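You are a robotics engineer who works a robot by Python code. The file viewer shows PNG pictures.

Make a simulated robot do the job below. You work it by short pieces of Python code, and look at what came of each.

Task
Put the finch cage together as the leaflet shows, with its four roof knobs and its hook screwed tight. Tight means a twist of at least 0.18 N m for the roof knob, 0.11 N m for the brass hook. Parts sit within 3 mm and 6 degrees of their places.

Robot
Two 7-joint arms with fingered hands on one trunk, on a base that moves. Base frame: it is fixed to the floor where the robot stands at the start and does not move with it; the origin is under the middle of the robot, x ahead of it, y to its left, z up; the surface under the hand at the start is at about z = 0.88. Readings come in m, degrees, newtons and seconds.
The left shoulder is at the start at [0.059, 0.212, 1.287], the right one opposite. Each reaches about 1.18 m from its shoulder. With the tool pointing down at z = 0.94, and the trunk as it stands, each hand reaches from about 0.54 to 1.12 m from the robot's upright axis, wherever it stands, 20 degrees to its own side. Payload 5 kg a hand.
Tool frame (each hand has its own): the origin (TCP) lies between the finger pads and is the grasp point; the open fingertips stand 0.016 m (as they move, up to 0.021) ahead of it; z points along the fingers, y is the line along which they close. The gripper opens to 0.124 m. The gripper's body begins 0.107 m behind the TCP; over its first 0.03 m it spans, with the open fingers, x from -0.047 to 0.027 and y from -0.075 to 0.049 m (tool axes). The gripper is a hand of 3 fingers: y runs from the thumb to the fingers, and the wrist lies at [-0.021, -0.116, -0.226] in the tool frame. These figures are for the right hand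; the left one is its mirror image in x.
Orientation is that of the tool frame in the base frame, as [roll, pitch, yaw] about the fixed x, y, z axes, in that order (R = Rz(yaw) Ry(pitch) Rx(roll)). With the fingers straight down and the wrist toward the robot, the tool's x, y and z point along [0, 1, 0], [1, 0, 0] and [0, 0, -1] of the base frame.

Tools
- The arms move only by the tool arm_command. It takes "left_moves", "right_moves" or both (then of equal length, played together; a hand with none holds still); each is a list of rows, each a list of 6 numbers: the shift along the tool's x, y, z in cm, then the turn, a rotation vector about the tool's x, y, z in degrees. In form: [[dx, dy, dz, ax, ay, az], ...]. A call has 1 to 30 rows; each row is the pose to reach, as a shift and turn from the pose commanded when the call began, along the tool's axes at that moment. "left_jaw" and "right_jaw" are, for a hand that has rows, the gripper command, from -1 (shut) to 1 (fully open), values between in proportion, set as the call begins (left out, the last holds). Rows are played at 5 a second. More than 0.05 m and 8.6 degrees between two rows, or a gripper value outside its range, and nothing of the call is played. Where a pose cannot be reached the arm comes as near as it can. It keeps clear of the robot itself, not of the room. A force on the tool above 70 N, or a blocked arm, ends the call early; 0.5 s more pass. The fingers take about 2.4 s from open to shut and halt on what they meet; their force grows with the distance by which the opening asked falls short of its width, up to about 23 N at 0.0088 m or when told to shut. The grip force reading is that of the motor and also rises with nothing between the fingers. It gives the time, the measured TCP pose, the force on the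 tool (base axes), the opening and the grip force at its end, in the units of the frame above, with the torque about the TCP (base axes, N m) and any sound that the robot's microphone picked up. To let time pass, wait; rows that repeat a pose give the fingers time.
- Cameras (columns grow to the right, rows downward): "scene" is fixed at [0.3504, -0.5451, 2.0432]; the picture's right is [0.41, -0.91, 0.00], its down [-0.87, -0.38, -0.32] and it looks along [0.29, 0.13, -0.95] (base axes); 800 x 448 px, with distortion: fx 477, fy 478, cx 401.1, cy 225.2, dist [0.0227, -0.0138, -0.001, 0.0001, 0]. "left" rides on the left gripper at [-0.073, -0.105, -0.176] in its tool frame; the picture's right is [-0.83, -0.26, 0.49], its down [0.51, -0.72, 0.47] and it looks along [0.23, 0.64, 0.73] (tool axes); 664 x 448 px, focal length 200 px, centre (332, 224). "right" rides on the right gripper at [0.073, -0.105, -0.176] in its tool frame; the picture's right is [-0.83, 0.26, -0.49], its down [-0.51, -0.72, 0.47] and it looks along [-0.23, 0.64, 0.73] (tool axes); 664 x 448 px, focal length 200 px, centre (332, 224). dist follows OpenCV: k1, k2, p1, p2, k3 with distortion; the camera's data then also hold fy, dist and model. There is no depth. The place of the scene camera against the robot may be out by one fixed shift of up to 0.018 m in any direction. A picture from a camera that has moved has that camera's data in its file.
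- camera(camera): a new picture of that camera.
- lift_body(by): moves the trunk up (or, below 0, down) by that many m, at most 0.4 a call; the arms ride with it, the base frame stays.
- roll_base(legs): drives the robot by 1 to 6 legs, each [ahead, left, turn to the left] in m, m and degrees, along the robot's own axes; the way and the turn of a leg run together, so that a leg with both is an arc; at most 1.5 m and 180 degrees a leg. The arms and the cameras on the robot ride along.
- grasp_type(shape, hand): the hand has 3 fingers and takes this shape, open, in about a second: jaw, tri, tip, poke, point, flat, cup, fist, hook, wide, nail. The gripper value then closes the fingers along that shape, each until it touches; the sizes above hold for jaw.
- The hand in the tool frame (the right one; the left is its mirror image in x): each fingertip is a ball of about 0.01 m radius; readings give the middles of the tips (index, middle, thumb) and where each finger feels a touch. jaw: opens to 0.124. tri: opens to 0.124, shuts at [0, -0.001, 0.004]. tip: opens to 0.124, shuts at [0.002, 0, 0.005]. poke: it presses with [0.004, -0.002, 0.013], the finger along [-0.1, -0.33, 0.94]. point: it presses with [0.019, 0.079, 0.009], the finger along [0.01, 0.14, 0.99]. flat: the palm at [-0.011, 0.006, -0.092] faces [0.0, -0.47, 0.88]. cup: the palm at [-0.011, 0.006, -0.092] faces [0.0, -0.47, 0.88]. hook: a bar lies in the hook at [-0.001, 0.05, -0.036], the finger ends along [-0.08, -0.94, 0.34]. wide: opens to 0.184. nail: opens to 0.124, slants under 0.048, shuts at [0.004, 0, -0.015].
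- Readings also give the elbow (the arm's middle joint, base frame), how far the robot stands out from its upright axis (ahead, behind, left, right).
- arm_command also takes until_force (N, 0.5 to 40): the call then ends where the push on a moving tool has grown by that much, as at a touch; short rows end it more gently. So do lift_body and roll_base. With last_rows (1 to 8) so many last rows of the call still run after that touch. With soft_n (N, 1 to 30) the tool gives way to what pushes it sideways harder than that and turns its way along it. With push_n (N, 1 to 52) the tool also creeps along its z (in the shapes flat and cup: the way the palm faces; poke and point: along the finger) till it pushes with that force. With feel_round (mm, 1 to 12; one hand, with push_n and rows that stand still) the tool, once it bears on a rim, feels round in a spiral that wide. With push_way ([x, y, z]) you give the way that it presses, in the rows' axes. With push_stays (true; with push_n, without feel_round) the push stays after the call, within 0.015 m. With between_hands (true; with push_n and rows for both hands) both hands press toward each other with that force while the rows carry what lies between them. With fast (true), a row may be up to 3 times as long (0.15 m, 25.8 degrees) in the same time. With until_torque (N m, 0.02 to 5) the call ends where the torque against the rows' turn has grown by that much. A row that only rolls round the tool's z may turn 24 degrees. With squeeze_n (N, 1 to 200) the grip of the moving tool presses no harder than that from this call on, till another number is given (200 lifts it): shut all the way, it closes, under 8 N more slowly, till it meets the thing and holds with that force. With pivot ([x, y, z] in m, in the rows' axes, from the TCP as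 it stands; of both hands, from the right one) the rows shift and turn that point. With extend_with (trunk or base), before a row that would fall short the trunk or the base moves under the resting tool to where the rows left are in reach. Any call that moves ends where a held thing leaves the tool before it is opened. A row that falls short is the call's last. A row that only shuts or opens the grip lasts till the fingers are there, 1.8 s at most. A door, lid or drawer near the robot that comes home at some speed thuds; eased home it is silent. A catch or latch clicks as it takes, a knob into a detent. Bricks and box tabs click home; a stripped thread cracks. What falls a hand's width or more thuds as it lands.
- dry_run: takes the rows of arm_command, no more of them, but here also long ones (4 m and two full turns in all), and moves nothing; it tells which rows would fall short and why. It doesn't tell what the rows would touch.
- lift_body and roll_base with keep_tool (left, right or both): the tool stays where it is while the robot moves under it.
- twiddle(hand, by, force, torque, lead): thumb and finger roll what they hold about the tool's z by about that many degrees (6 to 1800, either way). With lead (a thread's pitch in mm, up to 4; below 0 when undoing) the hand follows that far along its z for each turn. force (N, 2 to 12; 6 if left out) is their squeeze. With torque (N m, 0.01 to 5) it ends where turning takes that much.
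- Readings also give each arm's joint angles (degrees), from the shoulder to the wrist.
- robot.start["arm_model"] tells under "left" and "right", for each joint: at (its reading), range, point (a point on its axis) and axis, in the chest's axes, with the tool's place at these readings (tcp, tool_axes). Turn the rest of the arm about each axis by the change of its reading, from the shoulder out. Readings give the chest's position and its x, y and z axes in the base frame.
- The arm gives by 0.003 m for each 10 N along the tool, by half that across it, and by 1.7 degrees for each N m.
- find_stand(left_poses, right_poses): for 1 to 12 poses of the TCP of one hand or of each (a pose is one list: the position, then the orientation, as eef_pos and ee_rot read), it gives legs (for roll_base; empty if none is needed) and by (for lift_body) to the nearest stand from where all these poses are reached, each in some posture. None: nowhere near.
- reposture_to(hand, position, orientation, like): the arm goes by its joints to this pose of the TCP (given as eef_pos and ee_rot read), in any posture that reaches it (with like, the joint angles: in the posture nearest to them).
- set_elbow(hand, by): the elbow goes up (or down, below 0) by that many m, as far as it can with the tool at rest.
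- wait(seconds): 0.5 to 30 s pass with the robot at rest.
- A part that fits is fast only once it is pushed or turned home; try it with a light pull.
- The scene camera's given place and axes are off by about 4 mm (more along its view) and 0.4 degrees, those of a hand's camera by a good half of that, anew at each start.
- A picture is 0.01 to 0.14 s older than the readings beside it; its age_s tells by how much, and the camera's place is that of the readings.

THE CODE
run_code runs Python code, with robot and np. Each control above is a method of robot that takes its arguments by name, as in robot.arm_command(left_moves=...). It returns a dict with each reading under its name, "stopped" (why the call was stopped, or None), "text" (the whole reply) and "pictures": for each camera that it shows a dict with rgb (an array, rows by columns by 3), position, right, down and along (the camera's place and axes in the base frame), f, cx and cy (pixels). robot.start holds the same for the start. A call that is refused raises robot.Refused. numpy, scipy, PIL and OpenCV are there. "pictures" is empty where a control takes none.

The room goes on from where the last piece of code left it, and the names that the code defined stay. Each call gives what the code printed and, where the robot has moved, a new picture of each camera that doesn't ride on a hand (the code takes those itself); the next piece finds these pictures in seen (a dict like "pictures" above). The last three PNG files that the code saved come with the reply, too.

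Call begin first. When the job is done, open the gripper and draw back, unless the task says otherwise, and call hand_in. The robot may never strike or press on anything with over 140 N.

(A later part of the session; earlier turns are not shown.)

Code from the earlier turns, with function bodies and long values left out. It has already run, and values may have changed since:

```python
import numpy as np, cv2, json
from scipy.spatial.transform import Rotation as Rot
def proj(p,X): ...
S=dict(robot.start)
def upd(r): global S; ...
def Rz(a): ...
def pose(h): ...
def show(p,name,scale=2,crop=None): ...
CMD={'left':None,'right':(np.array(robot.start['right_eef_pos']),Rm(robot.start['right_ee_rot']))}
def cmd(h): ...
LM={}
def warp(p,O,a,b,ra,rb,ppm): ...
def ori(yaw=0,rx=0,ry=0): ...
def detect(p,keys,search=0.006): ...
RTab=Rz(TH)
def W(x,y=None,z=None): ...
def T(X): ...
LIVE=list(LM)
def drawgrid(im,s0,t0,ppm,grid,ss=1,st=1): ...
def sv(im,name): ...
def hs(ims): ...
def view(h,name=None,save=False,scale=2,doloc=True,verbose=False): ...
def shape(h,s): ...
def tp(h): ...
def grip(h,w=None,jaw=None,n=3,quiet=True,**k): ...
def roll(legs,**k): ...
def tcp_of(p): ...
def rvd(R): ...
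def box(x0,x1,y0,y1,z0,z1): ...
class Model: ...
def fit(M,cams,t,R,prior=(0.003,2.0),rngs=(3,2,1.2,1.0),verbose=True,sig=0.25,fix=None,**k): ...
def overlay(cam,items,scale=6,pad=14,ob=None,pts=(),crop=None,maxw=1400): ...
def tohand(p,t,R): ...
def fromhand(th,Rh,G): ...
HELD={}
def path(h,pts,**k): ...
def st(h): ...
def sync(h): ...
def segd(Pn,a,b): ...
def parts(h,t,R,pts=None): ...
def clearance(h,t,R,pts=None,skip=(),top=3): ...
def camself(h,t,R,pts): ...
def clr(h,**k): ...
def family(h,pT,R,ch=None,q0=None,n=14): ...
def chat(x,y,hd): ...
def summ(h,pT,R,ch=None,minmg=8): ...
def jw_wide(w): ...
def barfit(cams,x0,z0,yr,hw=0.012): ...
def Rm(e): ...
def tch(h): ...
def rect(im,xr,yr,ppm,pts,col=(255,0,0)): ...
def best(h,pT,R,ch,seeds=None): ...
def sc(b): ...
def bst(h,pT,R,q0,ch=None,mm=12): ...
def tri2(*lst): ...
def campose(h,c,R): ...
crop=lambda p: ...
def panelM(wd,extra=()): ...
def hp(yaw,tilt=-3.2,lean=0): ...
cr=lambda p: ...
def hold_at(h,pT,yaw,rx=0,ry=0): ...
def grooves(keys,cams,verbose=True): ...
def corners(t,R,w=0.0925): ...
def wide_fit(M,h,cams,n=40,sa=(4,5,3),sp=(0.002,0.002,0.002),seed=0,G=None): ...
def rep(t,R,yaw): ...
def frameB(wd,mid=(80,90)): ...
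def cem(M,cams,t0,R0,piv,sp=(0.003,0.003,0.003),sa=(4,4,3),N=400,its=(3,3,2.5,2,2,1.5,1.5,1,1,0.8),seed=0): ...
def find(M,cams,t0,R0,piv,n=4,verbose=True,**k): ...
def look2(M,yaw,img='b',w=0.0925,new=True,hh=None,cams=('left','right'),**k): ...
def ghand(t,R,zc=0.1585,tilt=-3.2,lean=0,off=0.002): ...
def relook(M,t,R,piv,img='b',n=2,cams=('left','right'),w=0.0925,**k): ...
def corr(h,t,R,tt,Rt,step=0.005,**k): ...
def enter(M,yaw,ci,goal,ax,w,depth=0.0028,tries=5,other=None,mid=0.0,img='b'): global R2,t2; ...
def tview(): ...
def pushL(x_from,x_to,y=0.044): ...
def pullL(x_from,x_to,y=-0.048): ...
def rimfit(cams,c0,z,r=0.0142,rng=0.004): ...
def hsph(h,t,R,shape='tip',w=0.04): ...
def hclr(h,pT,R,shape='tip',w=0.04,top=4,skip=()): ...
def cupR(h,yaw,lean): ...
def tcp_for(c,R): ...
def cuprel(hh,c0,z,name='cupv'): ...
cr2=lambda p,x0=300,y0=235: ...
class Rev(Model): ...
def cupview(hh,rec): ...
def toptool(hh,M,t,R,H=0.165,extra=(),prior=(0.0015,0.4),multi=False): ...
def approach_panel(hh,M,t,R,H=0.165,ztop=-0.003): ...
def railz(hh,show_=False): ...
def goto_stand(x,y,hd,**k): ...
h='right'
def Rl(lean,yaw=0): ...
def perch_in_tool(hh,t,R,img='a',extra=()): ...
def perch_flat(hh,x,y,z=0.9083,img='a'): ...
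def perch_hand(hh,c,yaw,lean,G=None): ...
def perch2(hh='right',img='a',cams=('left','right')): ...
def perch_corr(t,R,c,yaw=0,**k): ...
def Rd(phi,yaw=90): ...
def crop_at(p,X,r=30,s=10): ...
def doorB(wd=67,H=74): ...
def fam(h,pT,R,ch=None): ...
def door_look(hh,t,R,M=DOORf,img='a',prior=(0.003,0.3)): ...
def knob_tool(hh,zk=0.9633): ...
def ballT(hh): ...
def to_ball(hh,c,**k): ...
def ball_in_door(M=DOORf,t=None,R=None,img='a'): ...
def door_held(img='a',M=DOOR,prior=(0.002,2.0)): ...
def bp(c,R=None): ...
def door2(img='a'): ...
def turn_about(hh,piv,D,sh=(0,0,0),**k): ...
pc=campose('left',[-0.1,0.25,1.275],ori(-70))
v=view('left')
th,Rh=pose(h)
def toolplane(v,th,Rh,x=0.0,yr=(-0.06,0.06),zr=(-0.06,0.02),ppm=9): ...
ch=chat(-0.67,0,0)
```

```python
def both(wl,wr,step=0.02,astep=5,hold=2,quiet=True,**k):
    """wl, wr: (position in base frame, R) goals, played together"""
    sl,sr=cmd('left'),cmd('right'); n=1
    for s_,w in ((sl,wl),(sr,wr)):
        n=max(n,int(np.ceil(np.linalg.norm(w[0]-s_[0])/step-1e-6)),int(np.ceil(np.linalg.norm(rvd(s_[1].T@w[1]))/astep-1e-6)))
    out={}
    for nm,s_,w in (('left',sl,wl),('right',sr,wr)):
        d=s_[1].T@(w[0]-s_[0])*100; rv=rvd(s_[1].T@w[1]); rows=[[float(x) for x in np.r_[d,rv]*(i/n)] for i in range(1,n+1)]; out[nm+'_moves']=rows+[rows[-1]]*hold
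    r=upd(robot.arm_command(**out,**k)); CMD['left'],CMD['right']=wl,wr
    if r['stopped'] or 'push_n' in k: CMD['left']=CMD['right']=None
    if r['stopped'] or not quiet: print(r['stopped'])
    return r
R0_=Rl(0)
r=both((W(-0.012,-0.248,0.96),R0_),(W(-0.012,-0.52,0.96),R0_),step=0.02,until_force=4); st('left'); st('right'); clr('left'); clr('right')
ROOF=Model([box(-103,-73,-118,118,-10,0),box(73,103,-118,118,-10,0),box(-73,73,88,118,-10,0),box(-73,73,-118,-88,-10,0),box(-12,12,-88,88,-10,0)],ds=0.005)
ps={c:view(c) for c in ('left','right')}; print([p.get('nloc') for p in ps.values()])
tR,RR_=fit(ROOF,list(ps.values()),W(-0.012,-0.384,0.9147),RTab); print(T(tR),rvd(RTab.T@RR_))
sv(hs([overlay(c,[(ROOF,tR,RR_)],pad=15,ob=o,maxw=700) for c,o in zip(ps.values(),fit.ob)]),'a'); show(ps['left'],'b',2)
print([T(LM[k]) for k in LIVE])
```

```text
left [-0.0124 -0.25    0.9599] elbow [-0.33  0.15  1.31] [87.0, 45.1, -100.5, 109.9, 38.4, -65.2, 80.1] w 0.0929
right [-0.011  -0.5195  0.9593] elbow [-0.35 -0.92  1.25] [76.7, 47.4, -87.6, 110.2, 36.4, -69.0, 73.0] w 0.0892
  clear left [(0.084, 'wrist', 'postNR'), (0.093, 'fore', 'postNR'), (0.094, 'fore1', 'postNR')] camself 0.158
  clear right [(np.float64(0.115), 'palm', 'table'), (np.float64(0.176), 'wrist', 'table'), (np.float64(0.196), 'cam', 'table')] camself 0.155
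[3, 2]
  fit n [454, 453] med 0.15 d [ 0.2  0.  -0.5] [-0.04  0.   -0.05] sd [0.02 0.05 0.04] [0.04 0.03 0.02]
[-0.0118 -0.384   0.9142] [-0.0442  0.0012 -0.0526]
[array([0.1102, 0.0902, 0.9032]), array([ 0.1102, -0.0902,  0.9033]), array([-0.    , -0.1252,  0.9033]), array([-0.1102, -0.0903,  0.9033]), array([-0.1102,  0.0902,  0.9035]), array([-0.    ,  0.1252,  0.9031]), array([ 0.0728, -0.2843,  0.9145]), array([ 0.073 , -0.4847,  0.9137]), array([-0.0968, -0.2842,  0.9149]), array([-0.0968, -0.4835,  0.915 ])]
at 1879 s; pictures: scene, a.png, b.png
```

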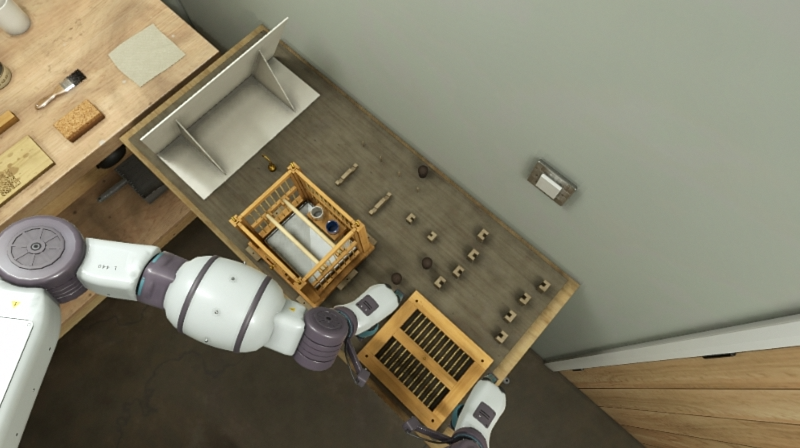

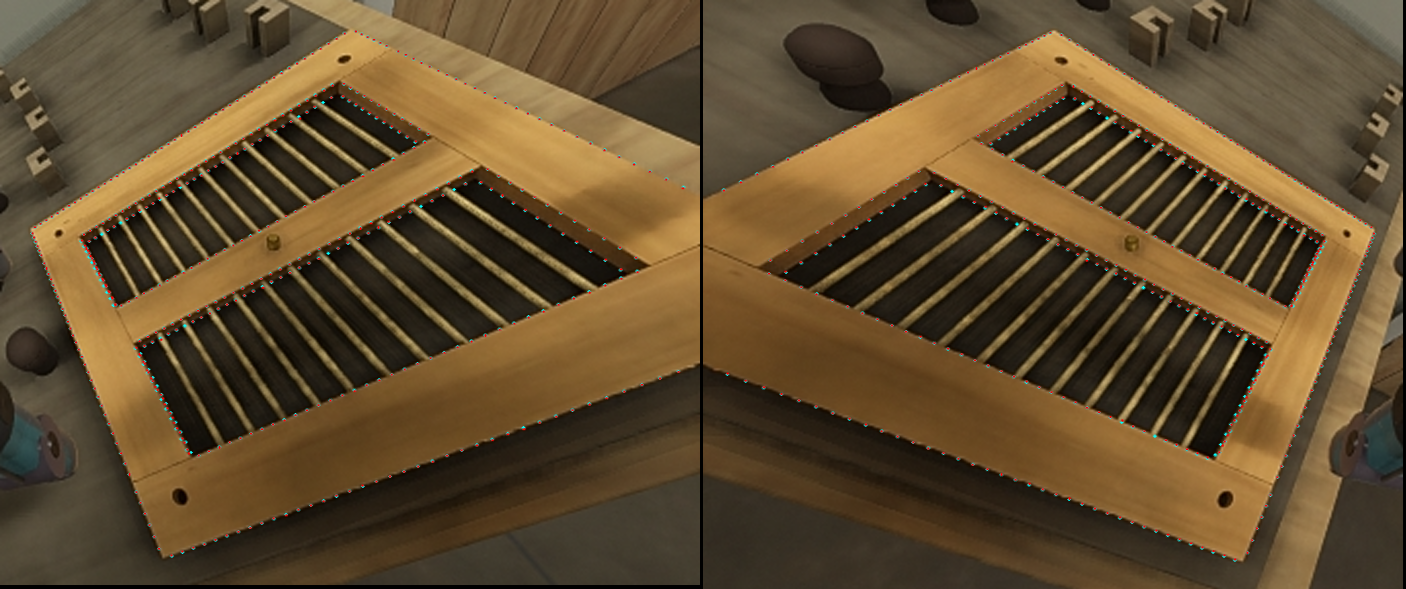

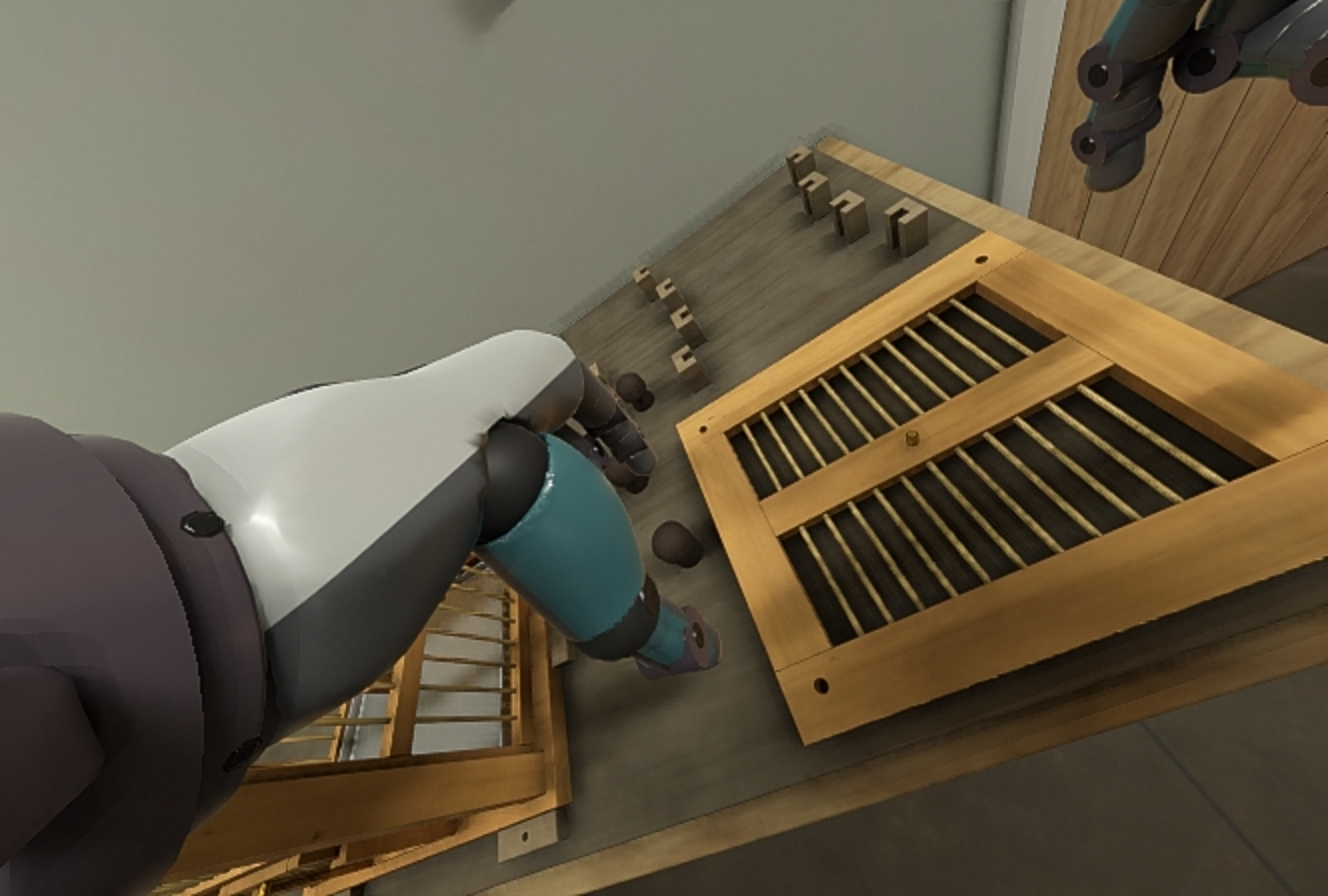

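```python
r=both((W(-0.0118,-0.2505,0.913),R0_),(W(-0.0118,-0.5175,0.913),R0_),step=0.004,hold=3,until_force=3)
def tipsT(hh,cam=None):
    t,R=pose(hh) if cam is None else tcp_of(cam); tt=np.array(S[hh+'_fingertips']); return [T(t+R@tt[i]) for i in (0,2)]
ps={c:view(c) for c in ('left','right')}
for c in ('left','right'): print(c,tipsT(c),tipsT(c,ps[c]),ps[c].get('nloc')); tch(c); clr(c)
```

```text
left [array([ 0.0433, -0.2506,  0.9083]), array([-0.0662, -0.2511,  0.9096])] [array([ 0.0427, -0.2509,  0.9089]), array([-0.0668, -0.2513,  0.9102])] 3
  w 0.0929 F 0.0 tips [[0.0, 0.0542, 0.005], [0.0131, -0.0048, -0.0557], [0.0, -0.0553, 0.0033]] touch None force [0.06, 0.18, -0.09] [-0.03, -0.02, -0.03]
  clear left [(0.064, 'fore', 'postNR'), (0.066, 'fore1', 'postNR'), (0.068, 'wrist', 'postNR')] camself 0.159
right [array([ 0.0425, -0.5177,  0.9082]), array([-0.0683, -0.5178,  0.9083])] [array([ 0.0432, -0.5176,  0.9085]), array([-0.0676, -0.5177,  0.9085])] 2
  w 0.0892 F 0.1 tips [[-0.0002, 0.0549, 0.0048], [-0.013, -0.0045, -0.0572], [-0.0003, -0.0559, 0.0045]] touch None force [0.14, 0.07, 0.55] [-0.03, 0.02, -0.01]
  clear right [(np.float64(0.069), 'palm', 'table'), (np.float64(0.13), 'wrist', 'table'), (np.float64(0.15), 'cam', 'table')] camself 0.156
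at 1882 s; pictures: scene
```

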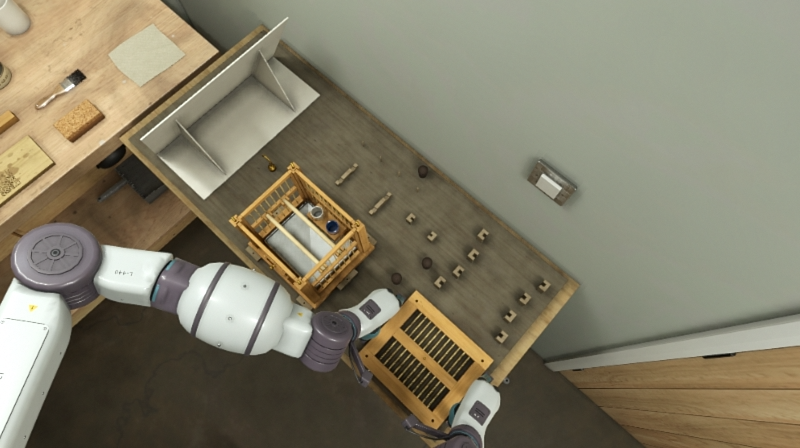

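```python
def shift2(dl,dr,**k):
    (tl,Rl_),(tr,Rr_)=cmd('left'),cmd('right'); return both((tl+RTab@np.array(dl,float),Rl_),(tr+RTab@np.array(dr,float),Rr_),**k)
def FT(hh):
    f=S.get(hh+'_mean force') or S[hh+'_wrist_force']; return np.round(RTab.T@np.array(f),2)
def rep2():
    for c in ('left','right'):
        tt=S[c+'_fingertips']; tc=S.get(c+'_touch'); print('  ',c,tp(c),'F',FT(c),'tips',tt[0],tt[2],'touch',tc)
r=shift2((0,-0.0055,-0.0003),(0,0.0058,0),step=0.0015,hold=3); rep2()
for i in range(3):
    r=shift2((0,-0.001,0),(0,0.001,0),step=0.001,hold=3); rep2()
    if abs(FT('left')[1])>6: break
```

```text
left [-0.0111 -0.257   0.9137] F [-0.13  1.27  0.  ] tips [-0.0002, 0.0483, 0.0063] [-0.0005, -0.0499, 0.0036] touch [[-0.0101, 0.0505, -0.0009], None, [-0.01, -0.051, 0.0001]]
   right [-0.0111 -0.5137  0.9125] F [-0.03 -0.78  0.12] tips [-0.0002, 0.0549, 0.0048] [-0.0003, -0.0559, 0.0045] touch [None, None, [0.0101, -0.0562, -0.0002]]
   left [-0.0114 -0.2585  0.9121] F [0.24 2.19 0.13] tips [-0.0003, 0.0508, 0.006] [0.0003, -0.0519, 0.0042] touch [[-0.0086, 0.0526, -0.0004], None, [-0.009, -0.0528, 0.0003]]
   right [-0.0124 -0.5122  0.9129] F [ 0.49 -2.2   0.19] tips [-0.0002, 0.0549, 0.0048] [-0.0003, -0.0559, 0.0045] touch [[0.0094, 0.0565, -0.0011], None, [0.0084, -0.0568, 0.0001]]
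   left [-0.0114 -0.2589  0.912 ] F [-0.14  3.15  0.11] tips [-0.0003, 0.0511, 0.0053] [0.0019, -0.0528, 0.0039] touch [[-0.0087, 0.0531, -0.0017], None, [-0.0083, -0.053, -0.0002]]
   right [-0.0104 -0.5121  0.913 ] F [ 0.06 -3.12  0.22] tips [-0.0007, 0.0488, 0.0058] [-0.0012, -0.0498, 0.0042] touch [[0.0089, 0.051, -0.0013], None, [0.0081, -0.0507, 0.0011]]
   left [-0.0117 -0.2592  0.9127] F [-0.04  4.83  0.11] tips [0.0009, 0.0527, 0.0044] [0.0023, -0.0542, 0.0037] touch [[-0.0081, 0.0543, -0.0014], None, [-0.0072, -0.0556, -0.0006]]
   right [-0.0103 -0.5116  0.913 ] F [-0.44 -4.22  0.01] tips [-0.0012, 0.0526, 0.005] [-0.0019, -0.0524, 0.0049] touch [[0.0079, 0.0542, -0.0009], None, [0.0081, -0.0541, -0.0004]]
at 1888 s; pictures: scene
```

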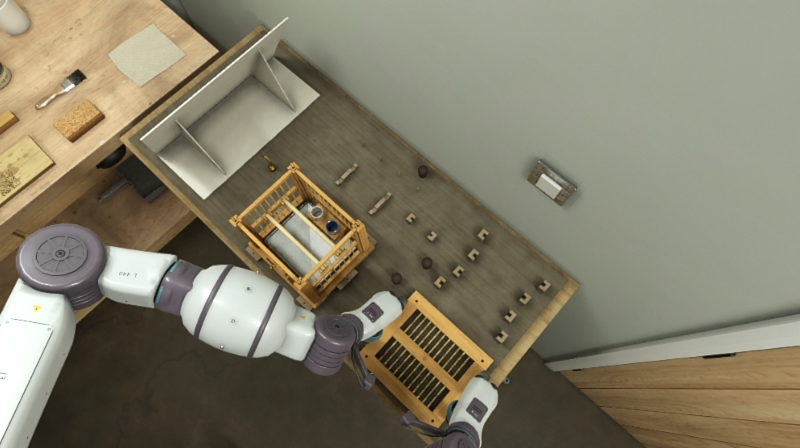

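```python
for i in range(3):
    r=shift2((0,-0.001,0),(0,0.001,0),step=0.001,hold=3)
    if abs(FT('left')[1])>7.5: break
rep2()
LIVE[:]=['A','B','C','D','E','F']
def roof2(t=None,R=None,img='a',rngs=(4,3,2,1.2,1),doloc=True):
    ps={c:view(c,doloc=doloc) for c in ('left','right')}; cl=list(ps.values())
    if t is None:
        a=[fromhand(*tcp_of(ps[c]),HELD[c]) for c in ps]; t=(a[0][0]+a[1][0])/2; R=a[0][1]@Rot.from_rotvec(np.radians(rvd(a[0][1].T@a[1][1]))/2).as_matrix()
    t,R=fit(ROOF,cl,t,R,prior=(0.003,1.5),rngs=rngs,verbose=False); ob=fit.ob
    for c in ps: HELD[c]=tohand(ps[c],t,R)
    print('  roof',T(t),np.round(rvd(RTab.T@R),2),'in L',np.round(HELD['left'][0]*1000,1),'in R',np.round(HELD['right'][0]*1000,1),[len(o[0]) for o in ob],[p.get('nloc') for p in cl])
    if img: sv(hs([overlay(c,[(ROOF,t,R)],pad=15,ob=o,maxw=700) for c,o in zip(cl,ob)]),img)
    roof2.ps=ps; return t,R
t,R=roof2(tR,RR_,img=None)
r=shift2((0,0,0.006),(0,0,0.006),step=0.001,hold=4); rep2(); t,R=roof2()
```

```text
left [-0.0112 -0.2597  0.9133] F [-0.07  7.81  0.31] tips [0.0014, 0.0529, 0.0052] [0.0031, -0.0541, 0.0033] touch [[-0.007, 0.0539, -0.0006], None, [-0.0057, -0.0556, 0.0005]]
   right [-0.0101 -0.5098  0.9128] F [-0.99 -8.87  1.27] tips [-0.0015, 0.0529, 0.0047] [-0.0027, -0.0536, 0.0037] touch [[0.0074, 0.0537, -0.0012], None, [0.0057, -0.0552, -0.0005]]
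  roof [-0.0114 -0.3842  0.9139] [0.23 0.26 0.22] in L [-124.6   -0.9   -1.6] in R [125.1  -0.2  -1.3] [445, 345] [2, None]
   left [-0.012  -0.261   0.9167] F [-0.03  8.95 -0.91] tips [0.0014, 0.0529, 0.0052] [0.0031, -0.0541, 0.0033] touch [[-0.0062, 0.0537, -0.0012], None, [-0.0061, -0.0549, -0.0004]]
   right [-0.0109 -0.5095  0.918 ] F [ 0.02 -9.06 -0.65] tips [-0.0026, 0.0531, 0.0054] [-0.0027, -0.0536, 0.0037] touch [[0.0071, 0.0546, -0.0006], None, [0.0062, -0.055, -0.0006]]
  roof [-0.0115 -0.3837  0.9184] [-0.13  0.32  0.26] in L [-124.1   -0.7   -1.3] in R [124.7  -0.6  -1.3] [443, 346] [2, None]
at 1893 s; pictures: scene, a.png
```

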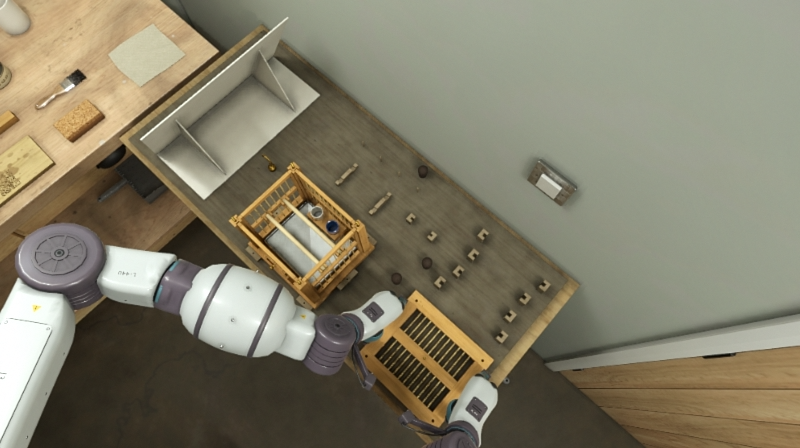

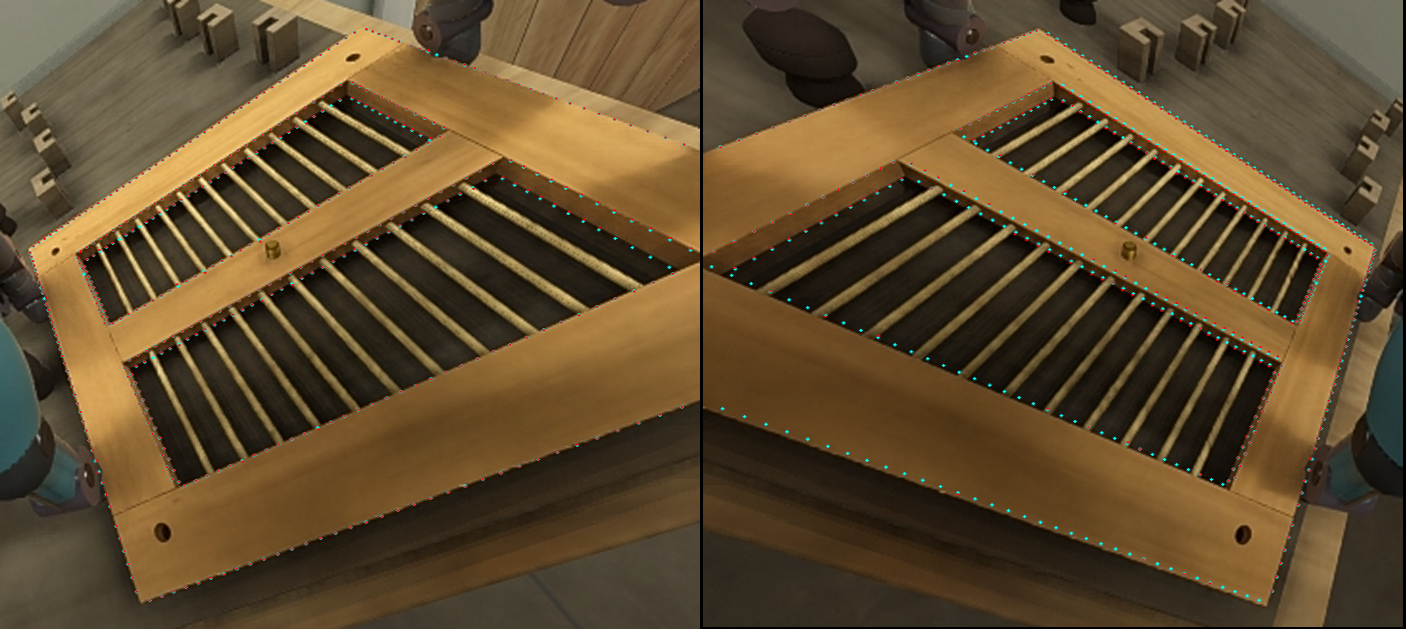

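```python
r=shift2((0,0,0.008),(0,0,0.008),step=0.002,hold=3); rep2()
r=upd(robot.wait(seconds=6)); rep2(); t,R=roof2(img=None)
r=roll([[0,-0.01,0]]); rep2(); r=upd(robot.wait(seconds=1)); rep2(); t,R=roof2()
```

```text
left [-0.013  -0.2606  0.926 ] F [ 0.01  7.91 -0.72] tips [0.0014, 0.0529, 0.0052] [0.0031, -0.0541, 0.0033] touch [[-0.0058, 0.0544, -0.0013], None, [-0.0064, -0.055, 0.0003]]
   right [-0.0123 -0.5104  0.9249] F [-0.05 -7.69 -0.79] tips [-0.0026, 0.0531, 0.0054] [-0.0047, -0.0535, 0.0036] touch [[0.0066, 0.0536, -0.0016], None, [0.0056, -0.055, 0.0008]]
   left [-0.013  -0.2606  0.926 ] F [ 0.09  7.82 -0.89] tips [0.0014, 0.0529, 0.0052] [0.0031, -0.0541, 0.0033] touch [[-0.0063, 0.0539, -0.0012], None, [-0.0059, -0.0556, 0.0]]
   right [-0.0122 -0.5104  0.9249] F [-0.02 -7.92 -0.92] tips [-0.0026, 0.0531, 0.0054] [-0.0047, -0.0535, 0.0036] touch [[0.0061, 0.0538, -0.0007], None, [0.0063, -0.0549, 0.0]]
  roof [-0.012  -0.3842  0.9269] [-0.02  0.46  0.29] in L [-124.2   -0.9   -0.8] in R [124.   -1.6  -2.3] [431, 444] [2, None]
roll None [-0.2285, -0.3522, -18.0] [-0.689  -0.3911  0.    ] 0.47837892670247584 [-0.0116 -0.2682  0.9251] [-0.0114 -0.5169  0.9246]
   left [-0.0116 -0.2682  0.9251] F [ 0.12  8.47 -1.5 ] tips [0.0014, 0.0529, 0.0052] [0.0031, -0.0541, 0.0033] touch [[-0.0058, 0.0537, -0.0005], None, [-0.0072, -0.0551, -0.0004]]
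   right [-0.0114 -0.5169  0.9246] F [ 0.51 -7.84 -1.4 ] tips [-0.0026, 0.0531, 0.0054] [-0.0047, -0.0535, 0.0036] touch [[0.0061, 0.0541, -0.0015], None, [0.0056, -0.0553, -0.0005]]
   left [-0.0124 -0.2701  0.9261] F [ 0.22  7.99 -1.01] tips [0.0014, 0.0529, 0.0052] [0.0031, -0.0541, 0.0033] touch [[-0.0063, 0.0546, -0.0006], None, [-0.006, -0.0552, 0.0002]]
   right [-0.011  -0.5193  0.9246] F [-0.31 -7.74 -0.73] tips [-0.0026, 0.0531, 0.0054] [-0.0047, -0.0535, 0.0036] touch [[0.0065, 0.054, -0.0011], None, [0.0065, -0.0548, 0.0]]
  roof [-0.0122 -0.3935  0.9262] [0.14 0.23 0.22] in L [-124.1   -1.1   -0.8] in R [124.1  -1.6  -1.8] [422, 442] [2, None]
at 1902 s; pictures: scene, a.png
```

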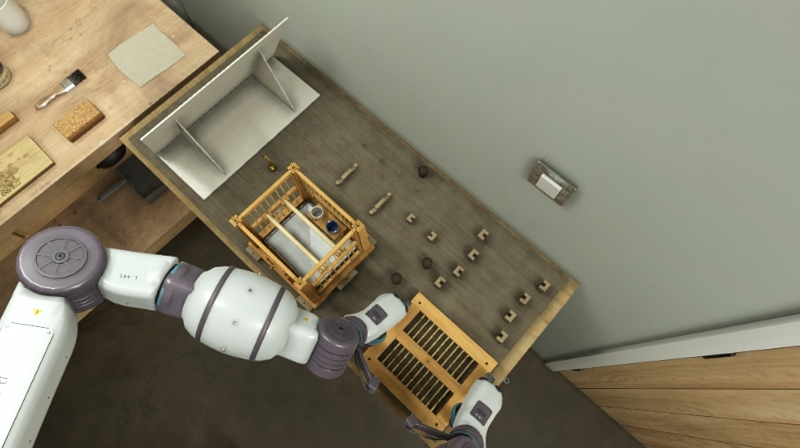

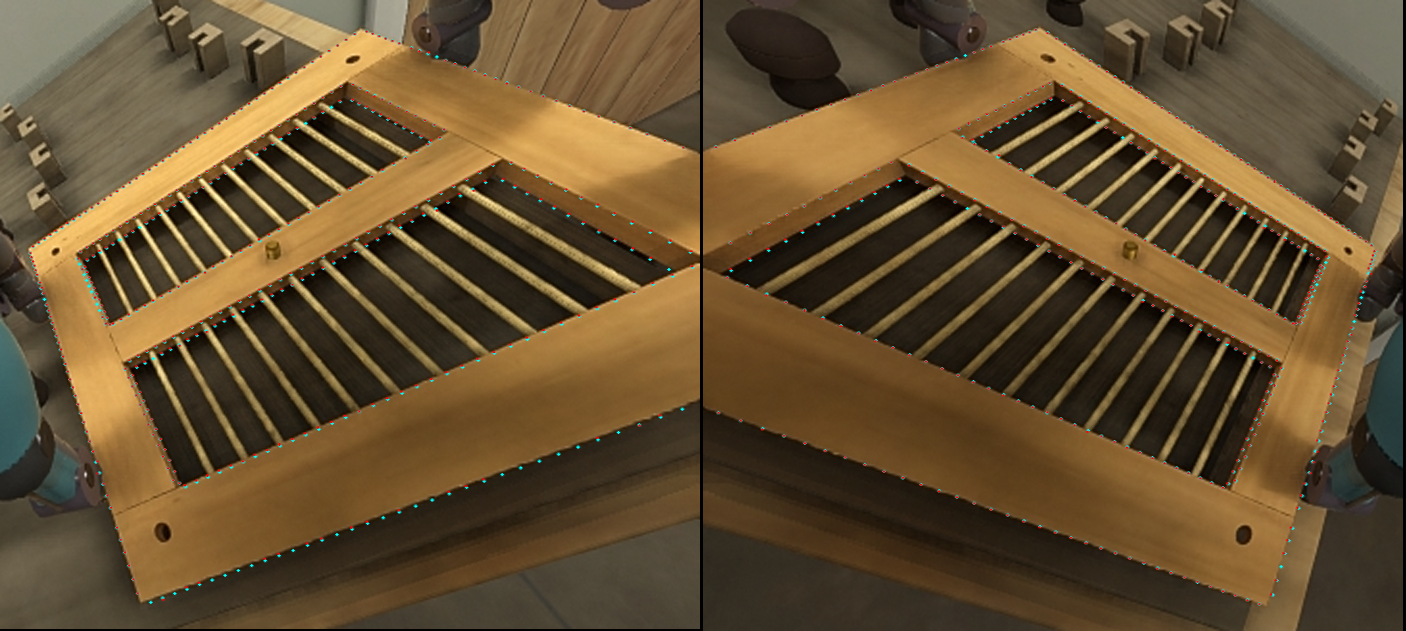

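```python
for c in ('left','right'): CMD[c]=(pose(c)[0],R0_)
def keep(F=8.5):
    f=(FT('left')[1]-FT('right')[1])/2
    if abs(f-F)>1.2:
        d=float(np.clip((F-f)/1.2e3,-0.002,0.002)); shift2((0,-d,0),(0,d,0),step=0.001,hold=3); print('  squeeze',f,'->',(FT('left')[1]-FT('right')[1])/2)
for dz in (0.04,0.055,0.055,0.06):
    r=shift2((0.003,0,dz),(0.003,0,dz),step=0.006,hold=3); rep2()
    if r['stopped']: break
    keep()
t,R=roof2(); clr('left'); clr('right'); st('left'); st('right')
```

```text
left [-0.0075 -0.2696  0.9657] F [-0.09  8.29 -0.92] tips [0.0014, 0.0529, 0.0052] [0.0031, -0.0541, 0.0033] touch [[-0.0059, 0.0545, -0.001], None, [-0.0054, -0.0552, 0.0004]]
   right [-0.0086 -0.5183  0.965 ] F [-0.02 -7.67 -0.92] tips [-0.0026, 0.0531, 0.0054] [-0.0047, -0.0535, 0.0036] touch [[0.0065, 0.0544, -0.0012], None, [0.0061, -0.0558, 0.0008]]
   left [-0.0062 -0.2701  1.0204] F [-0.35  7.57 -1.12] tips [0.0014, 0.0529, 0.0052] [0.0031, -0.0541, 0.0033] touch [[-0.0067, 0.0535, -0.0008], None, [-0.0062, -0.0546, 0.0008]]
   right [-0.0048 -0.518   1.0188] F [-0.16 -7.42 -1.09] tips [-0.0026, 0.0531, 0.0054] [-0.0047, -0.0535, 0.0036] touch [[0.0064, 0.054, -0.0013], None, [0.006, -0.0547, 0.0001]]
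   left [-0.003  -0.2697  1.0748] F [-0.39  7.98 -1.17] tips [0.0014, 0.0529, 0.0052] [0.0029, -0.0546, 0.0025] touch [[-0.0061, 0.0547, 0.0001], None, [-0.0065, -0.0548, 0.0004]]
   right [-0.0033 -0.5186  1.0739] F [ 0.11 -8.26 -0.57] tips [-0.0026, 0.0531, 0.0054] [-0.0047, -0.0535, 0.0036] touch [[0.0055, 0.0543, 0.0004], None, [0.0058, -0.0553, -0.0002]]
   left [ 0.0012 -0.2703  1.1351] F [ 0.19  8.39 -0.94] tips [0.0014, 0.0529, 0.0052] [0.0029, -0.0546, 0.0025] touch [[-0.0057, 0.0544, 0.0012], None, [-0.0058, -0.0549, 0.0004]]
   right [ 0.0013 -0.5179  1.1356] F [ 0.04 -8.3  -1.06] tips [-0.0026, 0.0531, 0.0054] [-0.0047, -0.0535, 0.0036] touch [[0.0056, 0.0541, -0.001], None, [0.0059, -0.0545, 0.0005]]
  roof [-0.0016 -0.3937  1.1362] [-0.06  0.4   0.15] in L [-124.3   -2.4   -0.8] in R [124.7  -1.3  -0.7] [325, 446] [3, None]
  clear left [(0.192, 'palm', 'postFR'), (0.201, 'palm', 'sideR'), (0.21, 'palm', 'postNR')] camself 0.154
  clear right [(np.float64(0.291), 'palm', 'table'), (np.float64(0.316), 'palm', 'wall'), (np.float64(0.318), 'elbow', 'table')] camself 0.15
left [ 0.0012 -0.2703  1.1351] elbow [-0.32  0.14  1.38] [98.8, 45.6, -93.0, 112.5, 54.8, -74.5, 72.4] w 0.0902
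right [ 0.0013 -0.5179  1.1356] elbow [-0.33 -0.92  1.32] [88.3, 46.8, -80.0, 113.1, 51.1, -80.5, 67.3] w 0.0888
at 1913 s; pictures: scene, a.png
```

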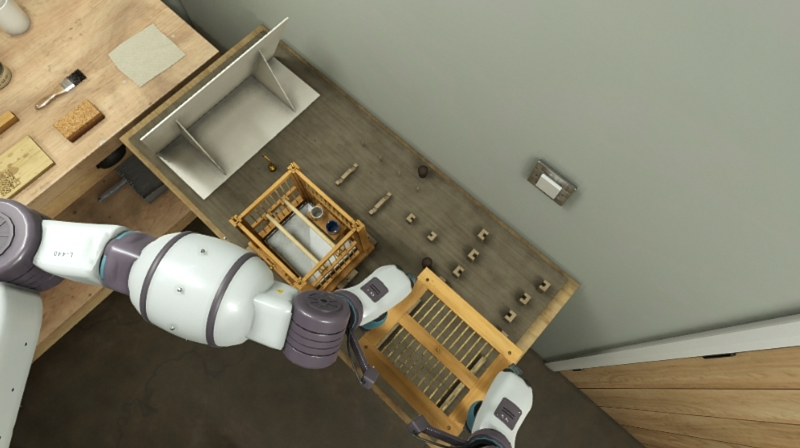

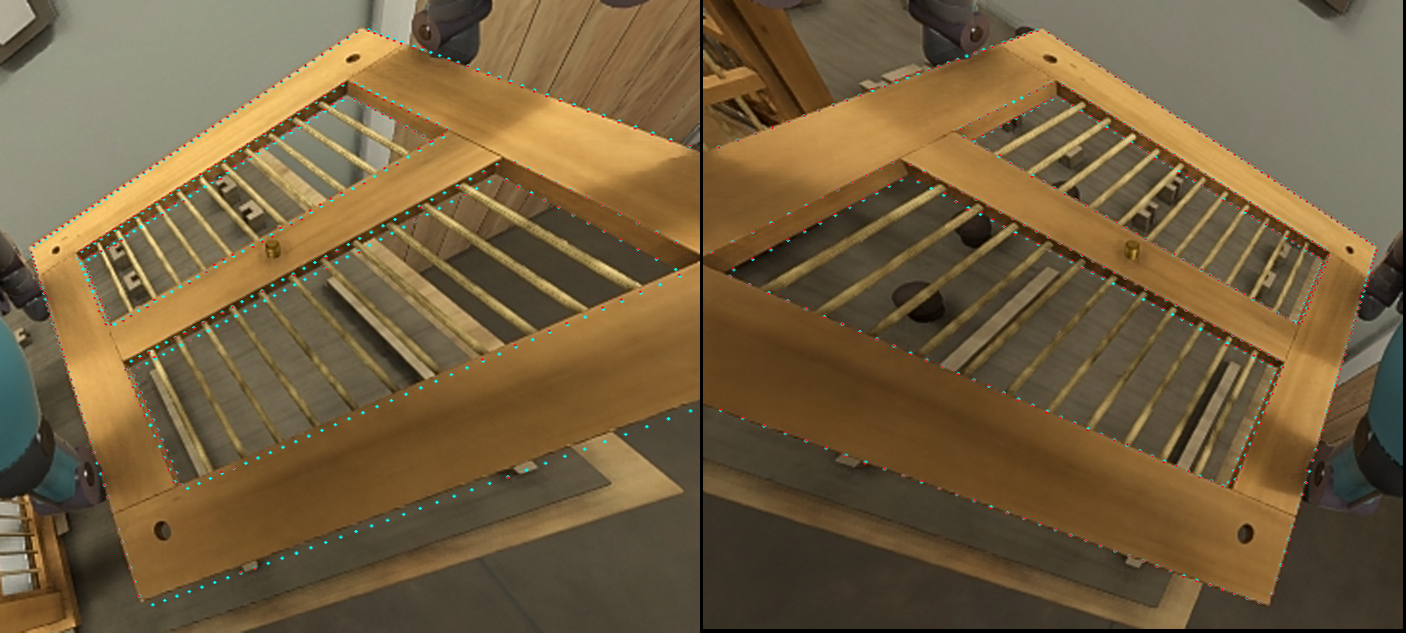

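```python
def slide(dT):
    b=S['robot x, y, heading']; d=Rz(-b[2])@(RTab@np.array(dT,float)); r=roll([[round(float(d[0]),4),round(float(d[1]),4),0]])
    upd(robot.wait(seconds=0.6))
    for c in ('left','right'): CMD[c]=(pose(c)[0],R0_)
    return r
r=slide((0,0.15,0)); rep2()
if not r['stopped'] and abs(FT('left')[1])>6:
    r=slide((-tp('left')[0],-(tp('left')[1]+tp('right')[1])/2,0)); rep2()
clr('left'); clr('right')
ps={c:view(c) for c in ('left','right')}; print([p.get('nloc') for p in ps.values()]); show(ps['left'],'a',2); show(ps['right'],'b',2)
```

```text
roll None [-0.1782, -0.2108, -17.9] [-0.6862 -0.2411  0.    ] 0.5783789267024773 [ 0.0003 -0.1193  1.1355] [ 0.0021 -0.3684  1.1355]
   left [ 0.0019 -0.1216  1.136 ] F [-0.13  7.92 -1.44] tips [0.0014, 0.0529, 0.0052] [0.0029, -0.0546, 0.0025] touch [[-0.0057, 0.0542, -0.0006], None, [-0.0063, -0.0548, 0.0003]]
   right [ 0.0012 -0.3692  1.1354] F [-0.22 -8.2  -0.94] tips [-0.0026, 0.0531, 0.0054] [-0.0047, -0.0535, 0.0036] touch [[0.0055, 0.0543, -0.0001], None, [0.0066, -0.0554, 0.0005]]
roll None [-0.1021, 0.0237, -18.1] [-0.6883  0.0055  0.    ] 0.3783789267024744 [0.0009 0.1252 1.1361] [ 0.0009 -0.124   1.1354]
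   left [-0.0002  0.1259  1.1351] F [-0.38  7.69 -1.05] tips [0.0014, 0.0529, 0.0052] [0.0029, -0.0546, 0.0025] touch [[-0.0064, 0.0536, -0.0002], None, [-0.0067, -0.0551, -0.0003]]
   right [ 0.001  -0.1216  1.1354] F [-0.04 -7.57 -0.8 ] tips [-0.0026, 0.0531, 0.0054] [-0.0047, -0.0535, 0.0036] touch [[0.0055, 0.0547, 0.0005], None, [0.006, -0.0552, -0.0005]]
  clear left [(0.126, 'palm', 'postFL'), (0.137, 'palm', 'sideL'), (0.149, 'palm', 'backc')] camself 0.154
  clear right [(0.126, 'palm', 'postFR'), (0.137, 'palm', 'sideR'), (0.148, 'palm', 'backc')] camself 0.15
[2, 3]
at 1919 s; pictures: scene, a.png, b.png
```

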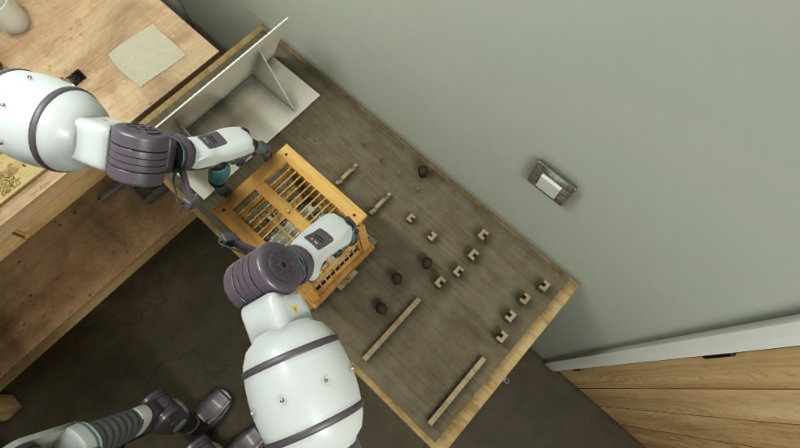

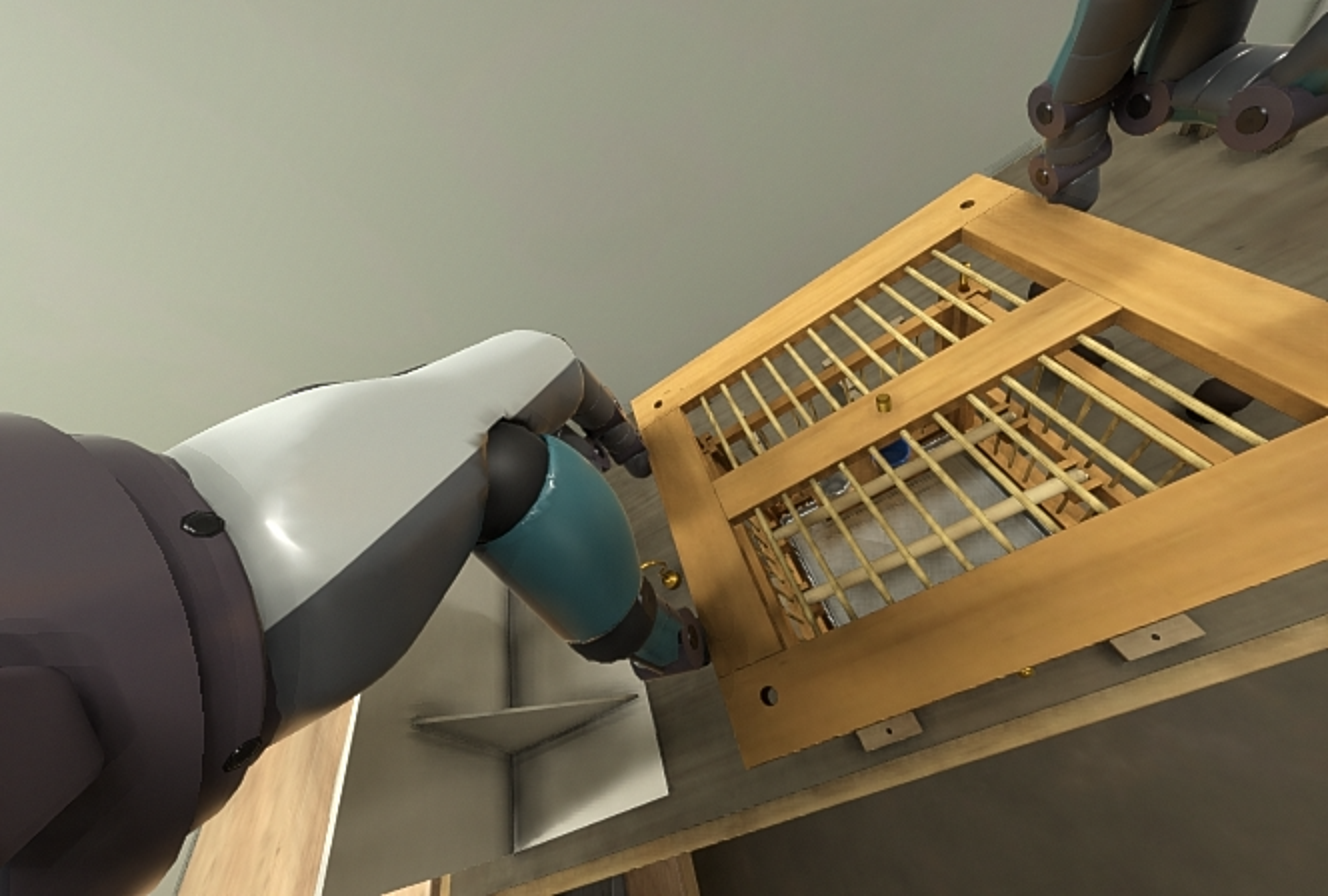

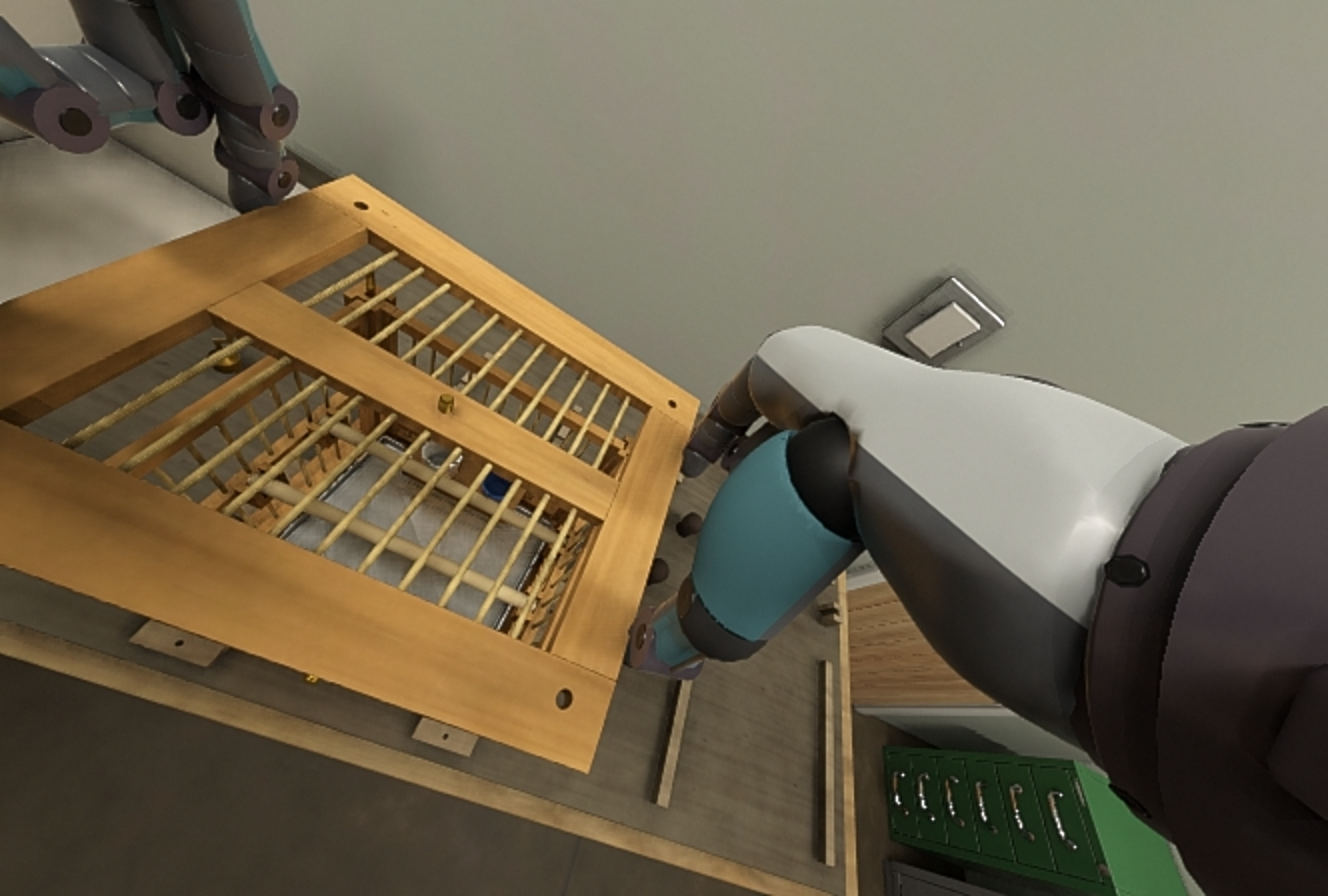

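```python
r=shift2((0,-0.001,-0.02),(0,-0.001,-0.02),step=0.004,hold=3,until_force=3); rep2()
t,R=roof2(img=None)
ps=roof2.ps
sv(hs([crop_at(ps['left'],[0.085,-0.1,1.085],25,12)[0],crop_at(ps['right'],[0.085,0.1,1.085],25,12)[0]]),'a')
```

```text
   left [-0.0004  0.1245  1.1149] F [ 0.21  7.54 -0.98] tips [0.0014, 0.0529, 0.0052] [0.0029, -0.0546, 0.0025] touch [[-0.0064, 0.0541, 0.0002], None, [-0.0062, -0.0546, -0.0004]]
   right [ 0.     -0.1225  1.1171] F [ 0.1  -7.87 -1.3 ] tips [-0.0026, 0.0531, 0.0054] [-0.0047, -0.0535, 0.0036] touch [[0.0065, 0.0545, 0.0001], None, [0.0059, -0.055, -0.0003]]
  roof [-0.001   0.0008  1.1162] [-0.13  0.58  0.03] in L [-124.2   -0.9   -0.6] in R [124.4  -1.2  -0.5] [429, 443] [3, 3]
at 1921 s; pictures: scene, a.png
```

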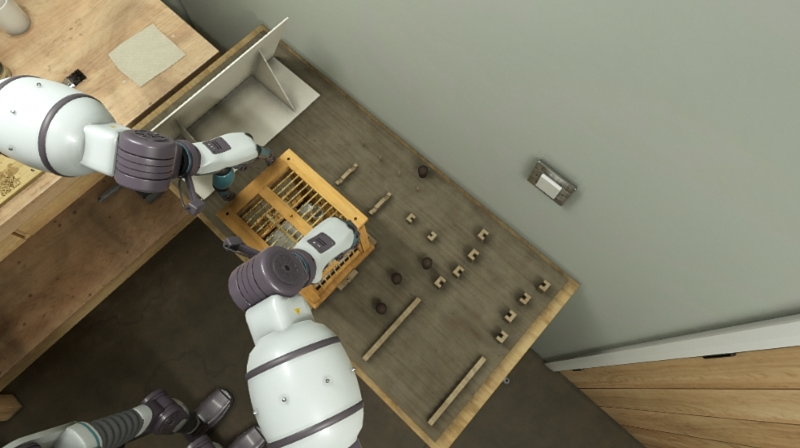

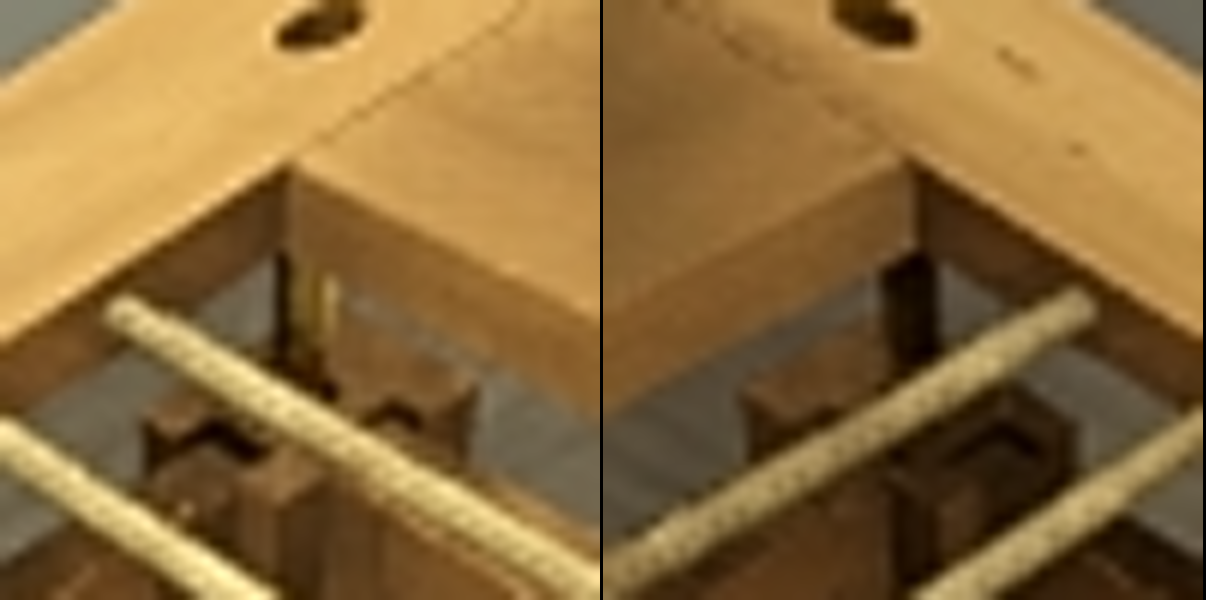

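```python
def camfit(p,M,t,R,prior=(0.002,0.5),**k):
    """move the camera so that it sees M at (t,R)"""
    t1,R1=fit(M,[p],t,R,prior=prior,verbose=False,**k); D=R@R1.T; q=dict(p)
    q.update(position=t+D@(p['position']-t1),right=D@p['right'],down=D@p['down'],along=D@p['along']); return q
def mark(p,X,r=25,s=12,pts=(),col=(0,255,255)):
    im,(u0,v0)=crop_at(p,X,r,s); im=im.copy()
    for P in pts:
        u,v=proj(p,np.array(P)[None])[0]; cv2.drawMarker(im,(int((u-u0)*s),int((v-v0)*s)),col,cv2.MARKER_CROSS,9,1)
    return im
qs={c:camfit(ps[c],ROOF,t,R) for c in ps}
for c in ps: print(c,np.round((qs[c]['position']-ps[c]['position'])@RTab*1000,2),np.round(rvd(np.stack([qs[c][k] for k in('right','down','along')],1)@np.stack([ps[c][k] for k in('right','down','along')],1).T),2), detect(ps[c],LIVE,0.004))
ims=[]
for c,sy in (('left',-1),('right',1)):
    hole=[t+R@[0.085,sy*0.1,z] for z in (0,-0.02,-0.03,-0.04)]
    ims.append(mark(qs[c],[0.085,sy*0.1,1.088],pts=hole))
sv(hs(ims),'a')
```

```text
left [-0.07 -0.17  0.31] [ 0.05 -0.03  0.01] {'D': array([583.3246, 316.8742]), 'E': array([442.8155, 366.433 ]), 'F': array([388.1031, 302.1143])}
right [ 0.2  -0.03  0.1 ] [0.03 0.02 0.01] {'C': array([277.7941, 303.5469]), 'D': array([223.331 , 368.5051]), 'E': array([ 82.3562, 319.2557])}
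at 1921 s; pictures: a.png
```

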